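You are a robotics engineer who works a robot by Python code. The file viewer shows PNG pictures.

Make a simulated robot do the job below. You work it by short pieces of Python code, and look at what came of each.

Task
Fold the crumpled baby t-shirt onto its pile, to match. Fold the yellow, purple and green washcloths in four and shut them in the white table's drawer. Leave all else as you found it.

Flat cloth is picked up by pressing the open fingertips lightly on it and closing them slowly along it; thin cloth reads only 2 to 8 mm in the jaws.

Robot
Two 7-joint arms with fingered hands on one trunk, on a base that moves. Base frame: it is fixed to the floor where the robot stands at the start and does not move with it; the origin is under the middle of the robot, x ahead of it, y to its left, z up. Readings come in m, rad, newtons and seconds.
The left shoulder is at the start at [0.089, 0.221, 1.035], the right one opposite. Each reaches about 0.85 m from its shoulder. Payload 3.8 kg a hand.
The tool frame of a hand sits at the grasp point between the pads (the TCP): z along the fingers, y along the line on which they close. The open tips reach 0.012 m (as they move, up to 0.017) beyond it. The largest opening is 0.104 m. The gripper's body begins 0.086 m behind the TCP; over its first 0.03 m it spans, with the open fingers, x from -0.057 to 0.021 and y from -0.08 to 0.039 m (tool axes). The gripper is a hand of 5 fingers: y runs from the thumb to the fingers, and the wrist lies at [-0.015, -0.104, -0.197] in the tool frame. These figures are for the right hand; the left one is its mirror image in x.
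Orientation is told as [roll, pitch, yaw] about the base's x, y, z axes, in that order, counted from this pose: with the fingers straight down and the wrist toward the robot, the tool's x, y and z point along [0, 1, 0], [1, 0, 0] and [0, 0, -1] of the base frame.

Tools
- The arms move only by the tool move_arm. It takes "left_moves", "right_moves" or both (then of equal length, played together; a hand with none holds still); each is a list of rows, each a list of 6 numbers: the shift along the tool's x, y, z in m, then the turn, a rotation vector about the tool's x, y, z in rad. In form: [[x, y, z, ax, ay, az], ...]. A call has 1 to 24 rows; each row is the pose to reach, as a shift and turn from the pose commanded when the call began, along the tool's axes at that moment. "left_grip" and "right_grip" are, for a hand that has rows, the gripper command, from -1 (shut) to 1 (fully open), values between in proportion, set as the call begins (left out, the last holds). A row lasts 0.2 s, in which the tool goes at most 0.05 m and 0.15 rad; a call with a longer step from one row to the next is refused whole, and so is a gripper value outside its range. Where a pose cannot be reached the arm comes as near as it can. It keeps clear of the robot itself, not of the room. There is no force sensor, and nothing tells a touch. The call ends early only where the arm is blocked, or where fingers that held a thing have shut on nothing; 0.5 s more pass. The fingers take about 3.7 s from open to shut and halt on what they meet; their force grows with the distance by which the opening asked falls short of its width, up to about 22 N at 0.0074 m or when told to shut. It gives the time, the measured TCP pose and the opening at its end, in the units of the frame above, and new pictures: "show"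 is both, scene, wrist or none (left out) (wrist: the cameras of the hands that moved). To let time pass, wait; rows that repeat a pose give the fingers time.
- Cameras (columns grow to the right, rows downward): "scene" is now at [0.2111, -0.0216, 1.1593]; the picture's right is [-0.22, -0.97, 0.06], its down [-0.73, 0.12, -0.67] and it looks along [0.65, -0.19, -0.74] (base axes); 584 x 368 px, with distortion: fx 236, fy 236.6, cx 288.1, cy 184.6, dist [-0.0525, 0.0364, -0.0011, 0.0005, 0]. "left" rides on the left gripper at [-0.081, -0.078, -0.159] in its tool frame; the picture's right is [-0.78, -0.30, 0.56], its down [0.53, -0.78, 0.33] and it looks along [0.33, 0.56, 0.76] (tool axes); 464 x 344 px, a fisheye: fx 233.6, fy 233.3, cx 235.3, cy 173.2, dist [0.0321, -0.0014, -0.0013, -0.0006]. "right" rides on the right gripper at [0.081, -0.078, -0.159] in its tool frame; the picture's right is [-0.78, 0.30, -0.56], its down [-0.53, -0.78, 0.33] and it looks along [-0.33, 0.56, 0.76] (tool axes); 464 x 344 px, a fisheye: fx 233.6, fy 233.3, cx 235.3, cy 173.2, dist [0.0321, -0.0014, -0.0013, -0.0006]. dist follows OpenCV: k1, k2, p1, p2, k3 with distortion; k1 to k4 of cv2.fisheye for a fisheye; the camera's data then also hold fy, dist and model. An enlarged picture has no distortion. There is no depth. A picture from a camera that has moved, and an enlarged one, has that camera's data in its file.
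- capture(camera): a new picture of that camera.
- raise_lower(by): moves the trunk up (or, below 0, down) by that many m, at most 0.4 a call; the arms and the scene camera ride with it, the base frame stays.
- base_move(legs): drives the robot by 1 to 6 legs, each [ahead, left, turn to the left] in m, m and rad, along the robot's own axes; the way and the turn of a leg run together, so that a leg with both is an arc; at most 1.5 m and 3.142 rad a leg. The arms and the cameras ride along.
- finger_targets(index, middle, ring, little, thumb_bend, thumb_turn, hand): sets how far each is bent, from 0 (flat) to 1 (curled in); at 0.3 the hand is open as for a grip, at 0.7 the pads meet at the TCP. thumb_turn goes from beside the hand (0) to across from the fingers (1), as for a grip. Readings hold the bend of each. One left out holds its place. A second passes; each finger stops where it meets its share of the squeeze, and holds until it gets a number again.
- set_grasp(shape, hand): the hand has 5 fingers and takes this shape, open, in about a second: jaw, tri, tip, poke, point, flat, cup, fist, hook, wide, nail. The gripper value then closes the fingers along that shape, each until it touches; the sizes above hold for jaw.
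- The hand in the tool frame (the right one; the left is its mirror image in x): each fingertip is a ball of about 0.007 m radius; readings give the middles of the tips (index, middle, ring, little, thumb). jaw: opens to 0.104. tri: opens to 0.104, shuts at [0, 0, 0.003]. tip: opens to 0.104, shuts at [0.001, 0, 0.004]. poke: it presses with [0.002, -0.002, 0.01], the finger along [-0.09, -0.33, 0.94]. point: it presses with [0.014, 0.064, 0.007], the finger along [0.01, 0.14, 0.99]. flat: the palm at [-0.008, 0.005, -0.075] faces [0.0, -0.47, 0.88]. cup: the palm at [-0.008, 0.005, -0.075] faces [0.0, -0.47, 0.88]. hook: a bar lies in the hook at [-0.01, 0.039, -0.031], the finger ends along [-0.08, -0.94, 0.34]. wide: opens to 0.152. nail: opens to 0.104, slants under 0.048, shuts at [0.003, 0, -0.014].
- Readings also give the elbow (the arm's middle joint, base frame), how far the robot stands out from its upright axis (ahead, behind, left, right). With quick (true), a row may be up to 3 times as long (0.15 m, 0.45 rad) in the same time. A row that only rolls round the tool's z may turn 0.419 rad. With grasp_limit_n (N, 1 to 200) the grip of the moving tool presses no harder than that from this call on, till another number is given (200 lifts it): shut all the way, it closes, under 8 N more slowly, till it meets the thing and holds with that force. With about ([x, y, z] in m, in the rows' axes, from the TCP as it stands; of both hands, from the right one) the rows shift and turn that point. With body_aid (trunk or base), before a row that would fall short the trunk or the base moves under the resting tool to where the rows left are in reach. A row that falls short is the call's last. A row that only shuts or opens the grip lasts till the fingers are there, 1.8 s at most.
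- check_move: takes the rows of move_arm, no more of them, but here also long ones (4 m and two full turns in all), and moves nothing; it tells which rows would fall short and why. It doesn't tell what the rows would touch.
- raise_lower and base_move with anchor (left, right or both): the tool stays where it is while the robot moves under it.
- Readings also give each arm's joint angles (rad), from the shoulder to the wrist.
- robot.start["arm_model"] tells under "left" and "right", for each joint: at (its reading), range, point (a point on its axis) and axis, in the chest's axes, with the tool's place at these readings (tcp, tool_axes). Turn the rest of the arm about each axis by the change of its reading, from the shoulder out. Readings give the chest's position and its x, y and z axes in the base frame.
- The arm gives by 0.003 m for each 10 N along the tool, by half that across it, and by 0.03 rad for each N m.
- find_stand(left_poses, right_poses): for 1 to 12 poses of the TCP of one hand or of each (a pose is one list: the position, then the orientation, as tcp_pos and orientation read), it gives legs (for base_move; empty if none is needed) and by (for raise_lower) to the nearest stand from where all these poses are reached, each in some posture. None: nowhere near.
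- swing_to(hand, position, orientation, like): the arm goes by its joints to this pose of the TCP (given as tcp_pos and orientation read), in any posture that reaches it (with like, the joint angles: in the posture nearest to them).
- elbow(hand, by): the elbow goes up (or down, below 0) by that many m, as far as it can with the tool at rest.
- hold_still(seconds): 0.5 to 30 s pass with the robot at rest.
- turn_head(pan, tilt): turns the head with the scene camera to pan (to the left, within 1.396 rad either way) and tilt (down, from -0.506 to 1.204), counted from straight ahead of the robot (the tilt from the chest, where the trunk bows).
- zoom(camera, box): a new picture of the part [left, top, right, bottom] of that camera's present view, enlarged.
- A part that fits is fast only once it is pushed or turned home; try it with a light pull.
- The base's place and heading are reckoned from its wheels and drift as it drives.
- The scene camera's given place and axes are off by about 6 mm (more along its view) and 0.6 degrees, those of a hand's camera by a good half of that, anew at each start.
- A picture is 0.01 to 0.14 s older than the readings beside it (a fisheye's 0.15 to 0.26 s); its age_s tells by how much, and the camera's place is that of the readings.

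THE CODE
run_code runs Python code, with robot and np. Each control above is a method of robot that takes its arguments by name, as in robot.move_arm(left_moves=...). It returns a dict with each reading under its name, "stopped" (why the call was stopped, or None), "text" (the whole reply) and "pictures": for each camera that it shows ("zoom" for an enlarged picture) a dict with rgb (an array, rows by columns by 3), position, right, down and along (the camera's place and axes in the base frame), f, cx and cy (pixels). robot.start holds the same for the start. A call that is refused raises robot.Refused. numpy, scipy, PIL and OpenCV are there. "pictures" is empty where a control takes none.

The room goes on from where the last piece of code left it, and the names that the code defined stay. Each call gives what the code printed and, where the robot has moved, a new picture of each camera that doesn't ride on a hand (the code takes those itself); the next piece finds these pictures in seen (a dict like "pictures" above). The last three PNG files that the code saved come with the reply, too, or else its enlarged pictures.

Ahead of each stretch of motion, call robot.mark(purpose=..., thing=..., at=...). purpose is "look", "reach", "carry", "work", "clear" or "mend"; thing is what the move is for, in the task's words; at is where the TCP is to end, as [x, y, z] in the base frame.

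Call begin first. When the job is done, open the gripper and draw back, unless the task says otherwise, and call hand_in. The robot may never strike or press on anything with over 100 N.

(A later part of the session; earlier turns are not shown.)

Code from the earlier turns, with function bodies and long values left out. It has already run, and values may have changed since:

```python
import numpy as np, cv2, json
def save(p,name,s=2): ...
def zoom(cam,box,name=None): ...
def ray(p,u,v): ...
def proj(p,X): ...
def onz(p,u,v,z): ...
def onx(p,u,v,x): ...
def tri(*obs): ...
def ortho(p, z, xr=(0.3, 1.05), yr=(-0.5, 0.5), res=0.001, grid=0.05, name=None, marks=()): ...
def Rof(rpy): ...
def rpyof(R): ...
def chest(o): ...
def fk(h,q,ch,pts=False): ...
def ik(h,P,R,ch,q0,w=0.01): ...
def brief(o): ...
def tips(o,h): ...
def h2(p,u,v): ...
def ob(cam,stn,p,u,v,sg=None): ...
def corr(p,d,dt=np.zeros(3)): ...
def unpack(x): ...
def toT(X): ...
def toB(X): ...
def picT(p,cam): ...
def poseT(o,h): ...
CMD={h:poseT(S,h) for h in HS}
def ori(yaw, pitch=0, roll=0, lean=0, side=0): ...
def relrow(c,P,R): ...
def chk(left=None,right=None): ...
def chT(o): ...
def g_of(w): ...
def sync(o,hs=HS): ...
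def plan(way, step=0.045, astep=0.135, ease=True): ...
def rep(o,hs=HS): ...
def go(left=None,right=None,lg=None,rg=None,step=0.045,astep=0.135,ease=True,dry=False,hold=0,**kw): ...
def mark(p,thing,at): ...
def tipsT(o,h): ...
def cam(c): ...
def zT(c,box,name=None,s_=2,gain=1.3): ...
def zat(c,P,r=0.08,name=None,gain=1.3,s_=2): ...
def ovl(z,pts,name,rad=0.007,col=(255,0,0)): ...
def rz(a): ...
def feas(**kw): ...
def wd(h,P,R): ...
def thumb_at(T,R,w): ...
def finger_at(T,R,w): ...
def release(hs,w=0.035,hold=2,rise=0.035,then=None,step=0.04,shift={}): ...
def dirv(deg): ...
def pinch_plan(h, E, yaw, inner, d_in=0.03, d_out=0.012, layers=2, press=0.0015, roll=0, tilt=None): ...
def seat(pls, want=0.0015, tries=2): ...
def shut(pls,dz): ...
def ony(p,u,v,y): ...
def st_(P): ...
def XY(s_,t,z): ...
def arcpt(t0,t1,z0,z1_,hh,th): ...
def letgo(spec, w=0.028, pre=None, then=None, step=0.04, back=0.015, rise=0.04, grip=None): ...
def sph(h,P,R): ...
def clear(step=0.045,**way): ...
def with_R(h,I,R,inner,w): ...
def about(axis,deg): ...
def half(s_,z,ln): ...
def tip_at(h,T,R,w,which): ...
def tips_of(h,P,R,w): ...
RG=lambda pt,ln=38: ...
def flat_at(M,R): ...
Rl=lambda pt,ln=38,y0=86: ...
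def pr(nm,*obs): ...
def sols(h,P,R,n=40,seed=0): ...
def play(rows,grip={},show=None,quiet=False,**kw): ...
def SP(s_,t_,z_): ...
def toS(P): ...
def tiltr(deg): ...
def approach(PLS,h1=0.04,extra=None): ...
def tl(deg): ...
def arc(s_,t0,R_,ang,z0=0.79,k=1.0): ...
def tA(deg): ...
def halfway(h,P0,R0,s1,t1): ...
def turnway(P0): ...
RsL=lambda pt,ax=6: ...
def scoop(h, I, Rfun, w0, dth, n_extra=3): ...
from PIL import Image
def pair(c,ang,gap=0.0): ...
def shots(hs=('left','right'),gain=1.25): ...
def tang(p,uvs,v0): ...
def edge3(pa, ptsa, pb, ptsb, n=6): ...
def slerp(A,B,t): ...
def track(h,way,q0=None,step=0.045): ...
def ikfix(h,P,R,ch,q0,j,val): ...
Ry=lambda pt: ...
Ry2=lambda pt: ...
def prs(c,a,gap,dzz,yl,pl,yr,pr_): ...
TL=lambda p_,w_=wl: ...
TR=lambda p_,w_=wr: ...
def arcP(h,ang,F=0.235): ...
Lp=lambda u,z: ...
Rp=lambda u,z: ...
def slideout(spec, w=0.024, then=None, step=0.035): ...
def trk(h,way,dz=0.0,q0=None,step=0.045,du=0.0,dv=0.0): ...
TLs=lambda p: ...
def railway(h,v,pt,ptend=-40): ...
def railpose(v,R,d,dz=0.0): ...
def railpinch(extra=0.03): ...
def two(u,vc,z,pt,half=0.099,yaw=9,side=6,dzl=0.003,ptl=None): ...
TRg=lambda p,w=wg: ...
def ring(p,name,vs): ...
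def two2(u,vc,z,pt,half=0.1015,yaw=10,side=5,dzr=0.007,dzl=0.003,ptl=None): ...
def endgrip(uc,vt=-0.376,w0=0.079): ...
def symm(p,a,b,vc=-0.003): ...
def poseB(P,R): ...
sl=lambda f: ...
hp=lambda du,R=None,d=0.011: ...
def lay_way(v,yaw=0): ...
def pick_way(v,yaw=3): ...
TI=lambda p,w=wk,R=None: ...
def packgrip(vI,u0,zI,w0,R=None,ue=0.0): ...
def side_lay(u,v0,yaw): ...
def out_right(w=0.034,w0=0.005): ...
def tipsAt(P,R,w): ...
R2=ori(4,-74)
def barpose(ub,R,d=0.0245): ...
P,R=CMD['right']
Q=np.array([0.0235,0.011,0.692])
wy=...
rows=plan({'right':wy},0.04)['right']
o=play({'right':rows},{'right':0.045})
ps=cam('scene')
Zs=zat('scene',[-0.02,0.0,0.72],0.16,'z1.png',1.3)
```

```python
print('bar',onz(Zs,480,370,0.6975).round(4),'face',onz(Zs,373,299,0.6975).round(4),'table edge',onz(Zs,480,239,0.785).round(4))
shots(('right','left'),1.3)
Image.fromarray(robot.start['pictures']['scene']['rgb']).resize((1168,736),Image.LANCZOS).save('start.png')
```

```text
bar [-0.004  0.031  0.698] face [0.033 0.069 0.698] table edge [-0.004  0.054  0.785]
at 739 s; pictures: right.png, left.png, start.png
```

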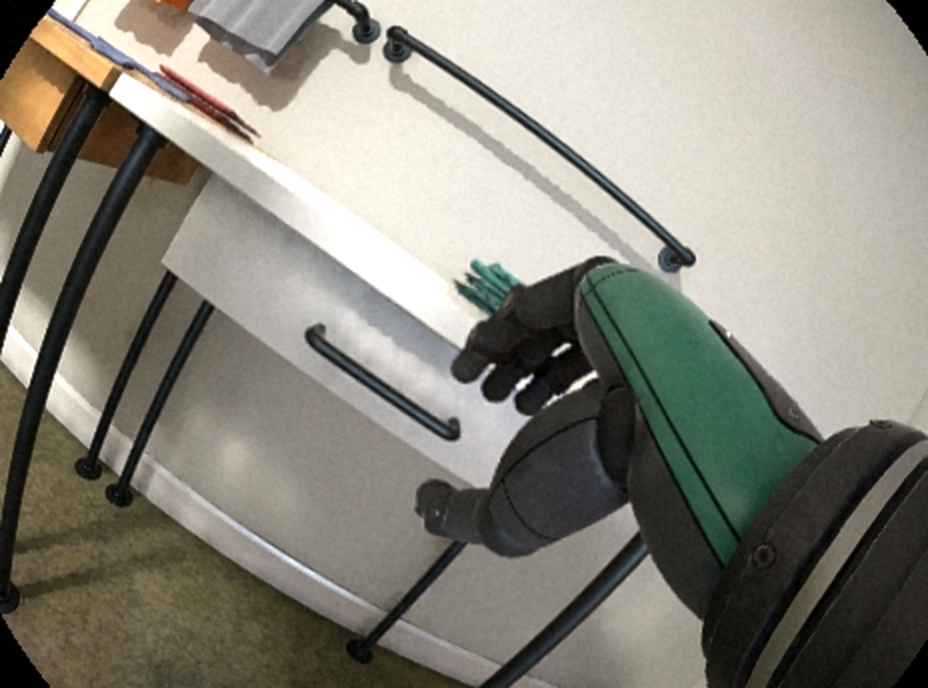

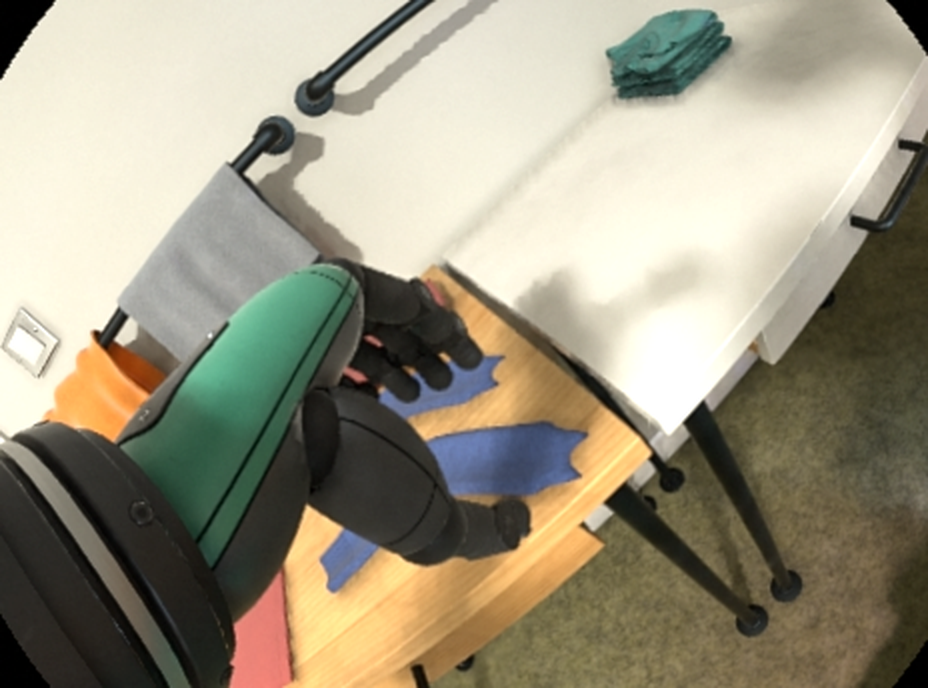

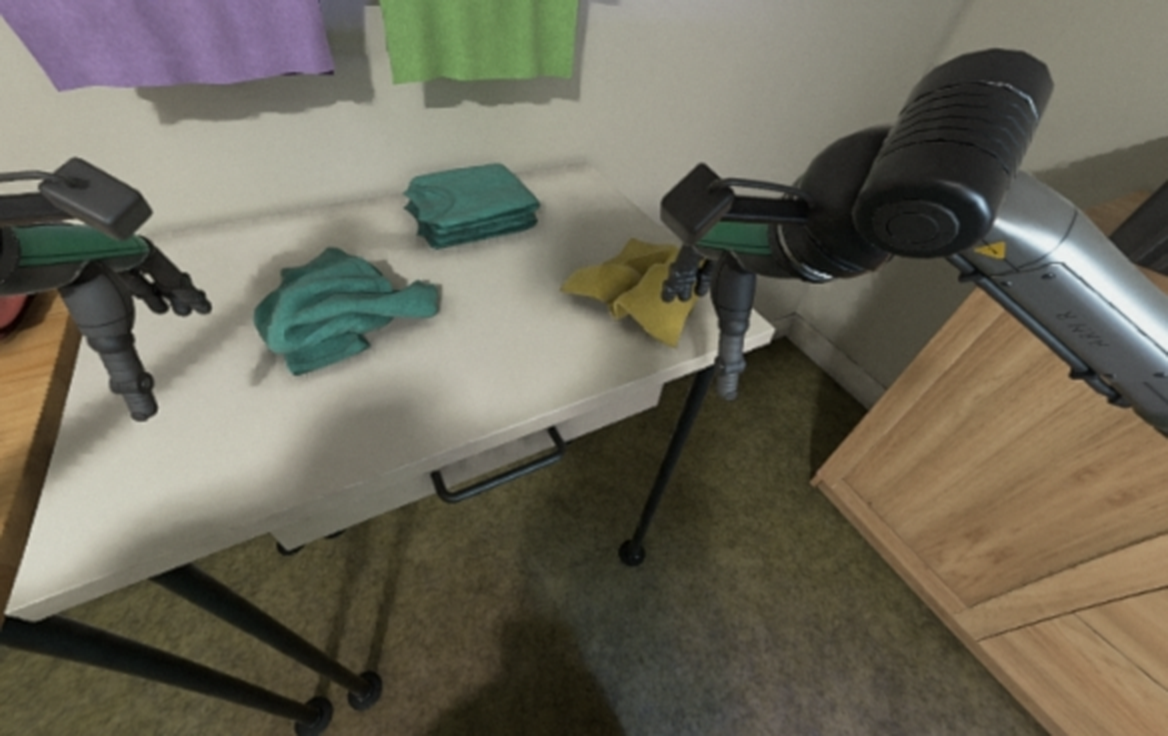

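Request:
hand_in()

```text
Handed in.
```

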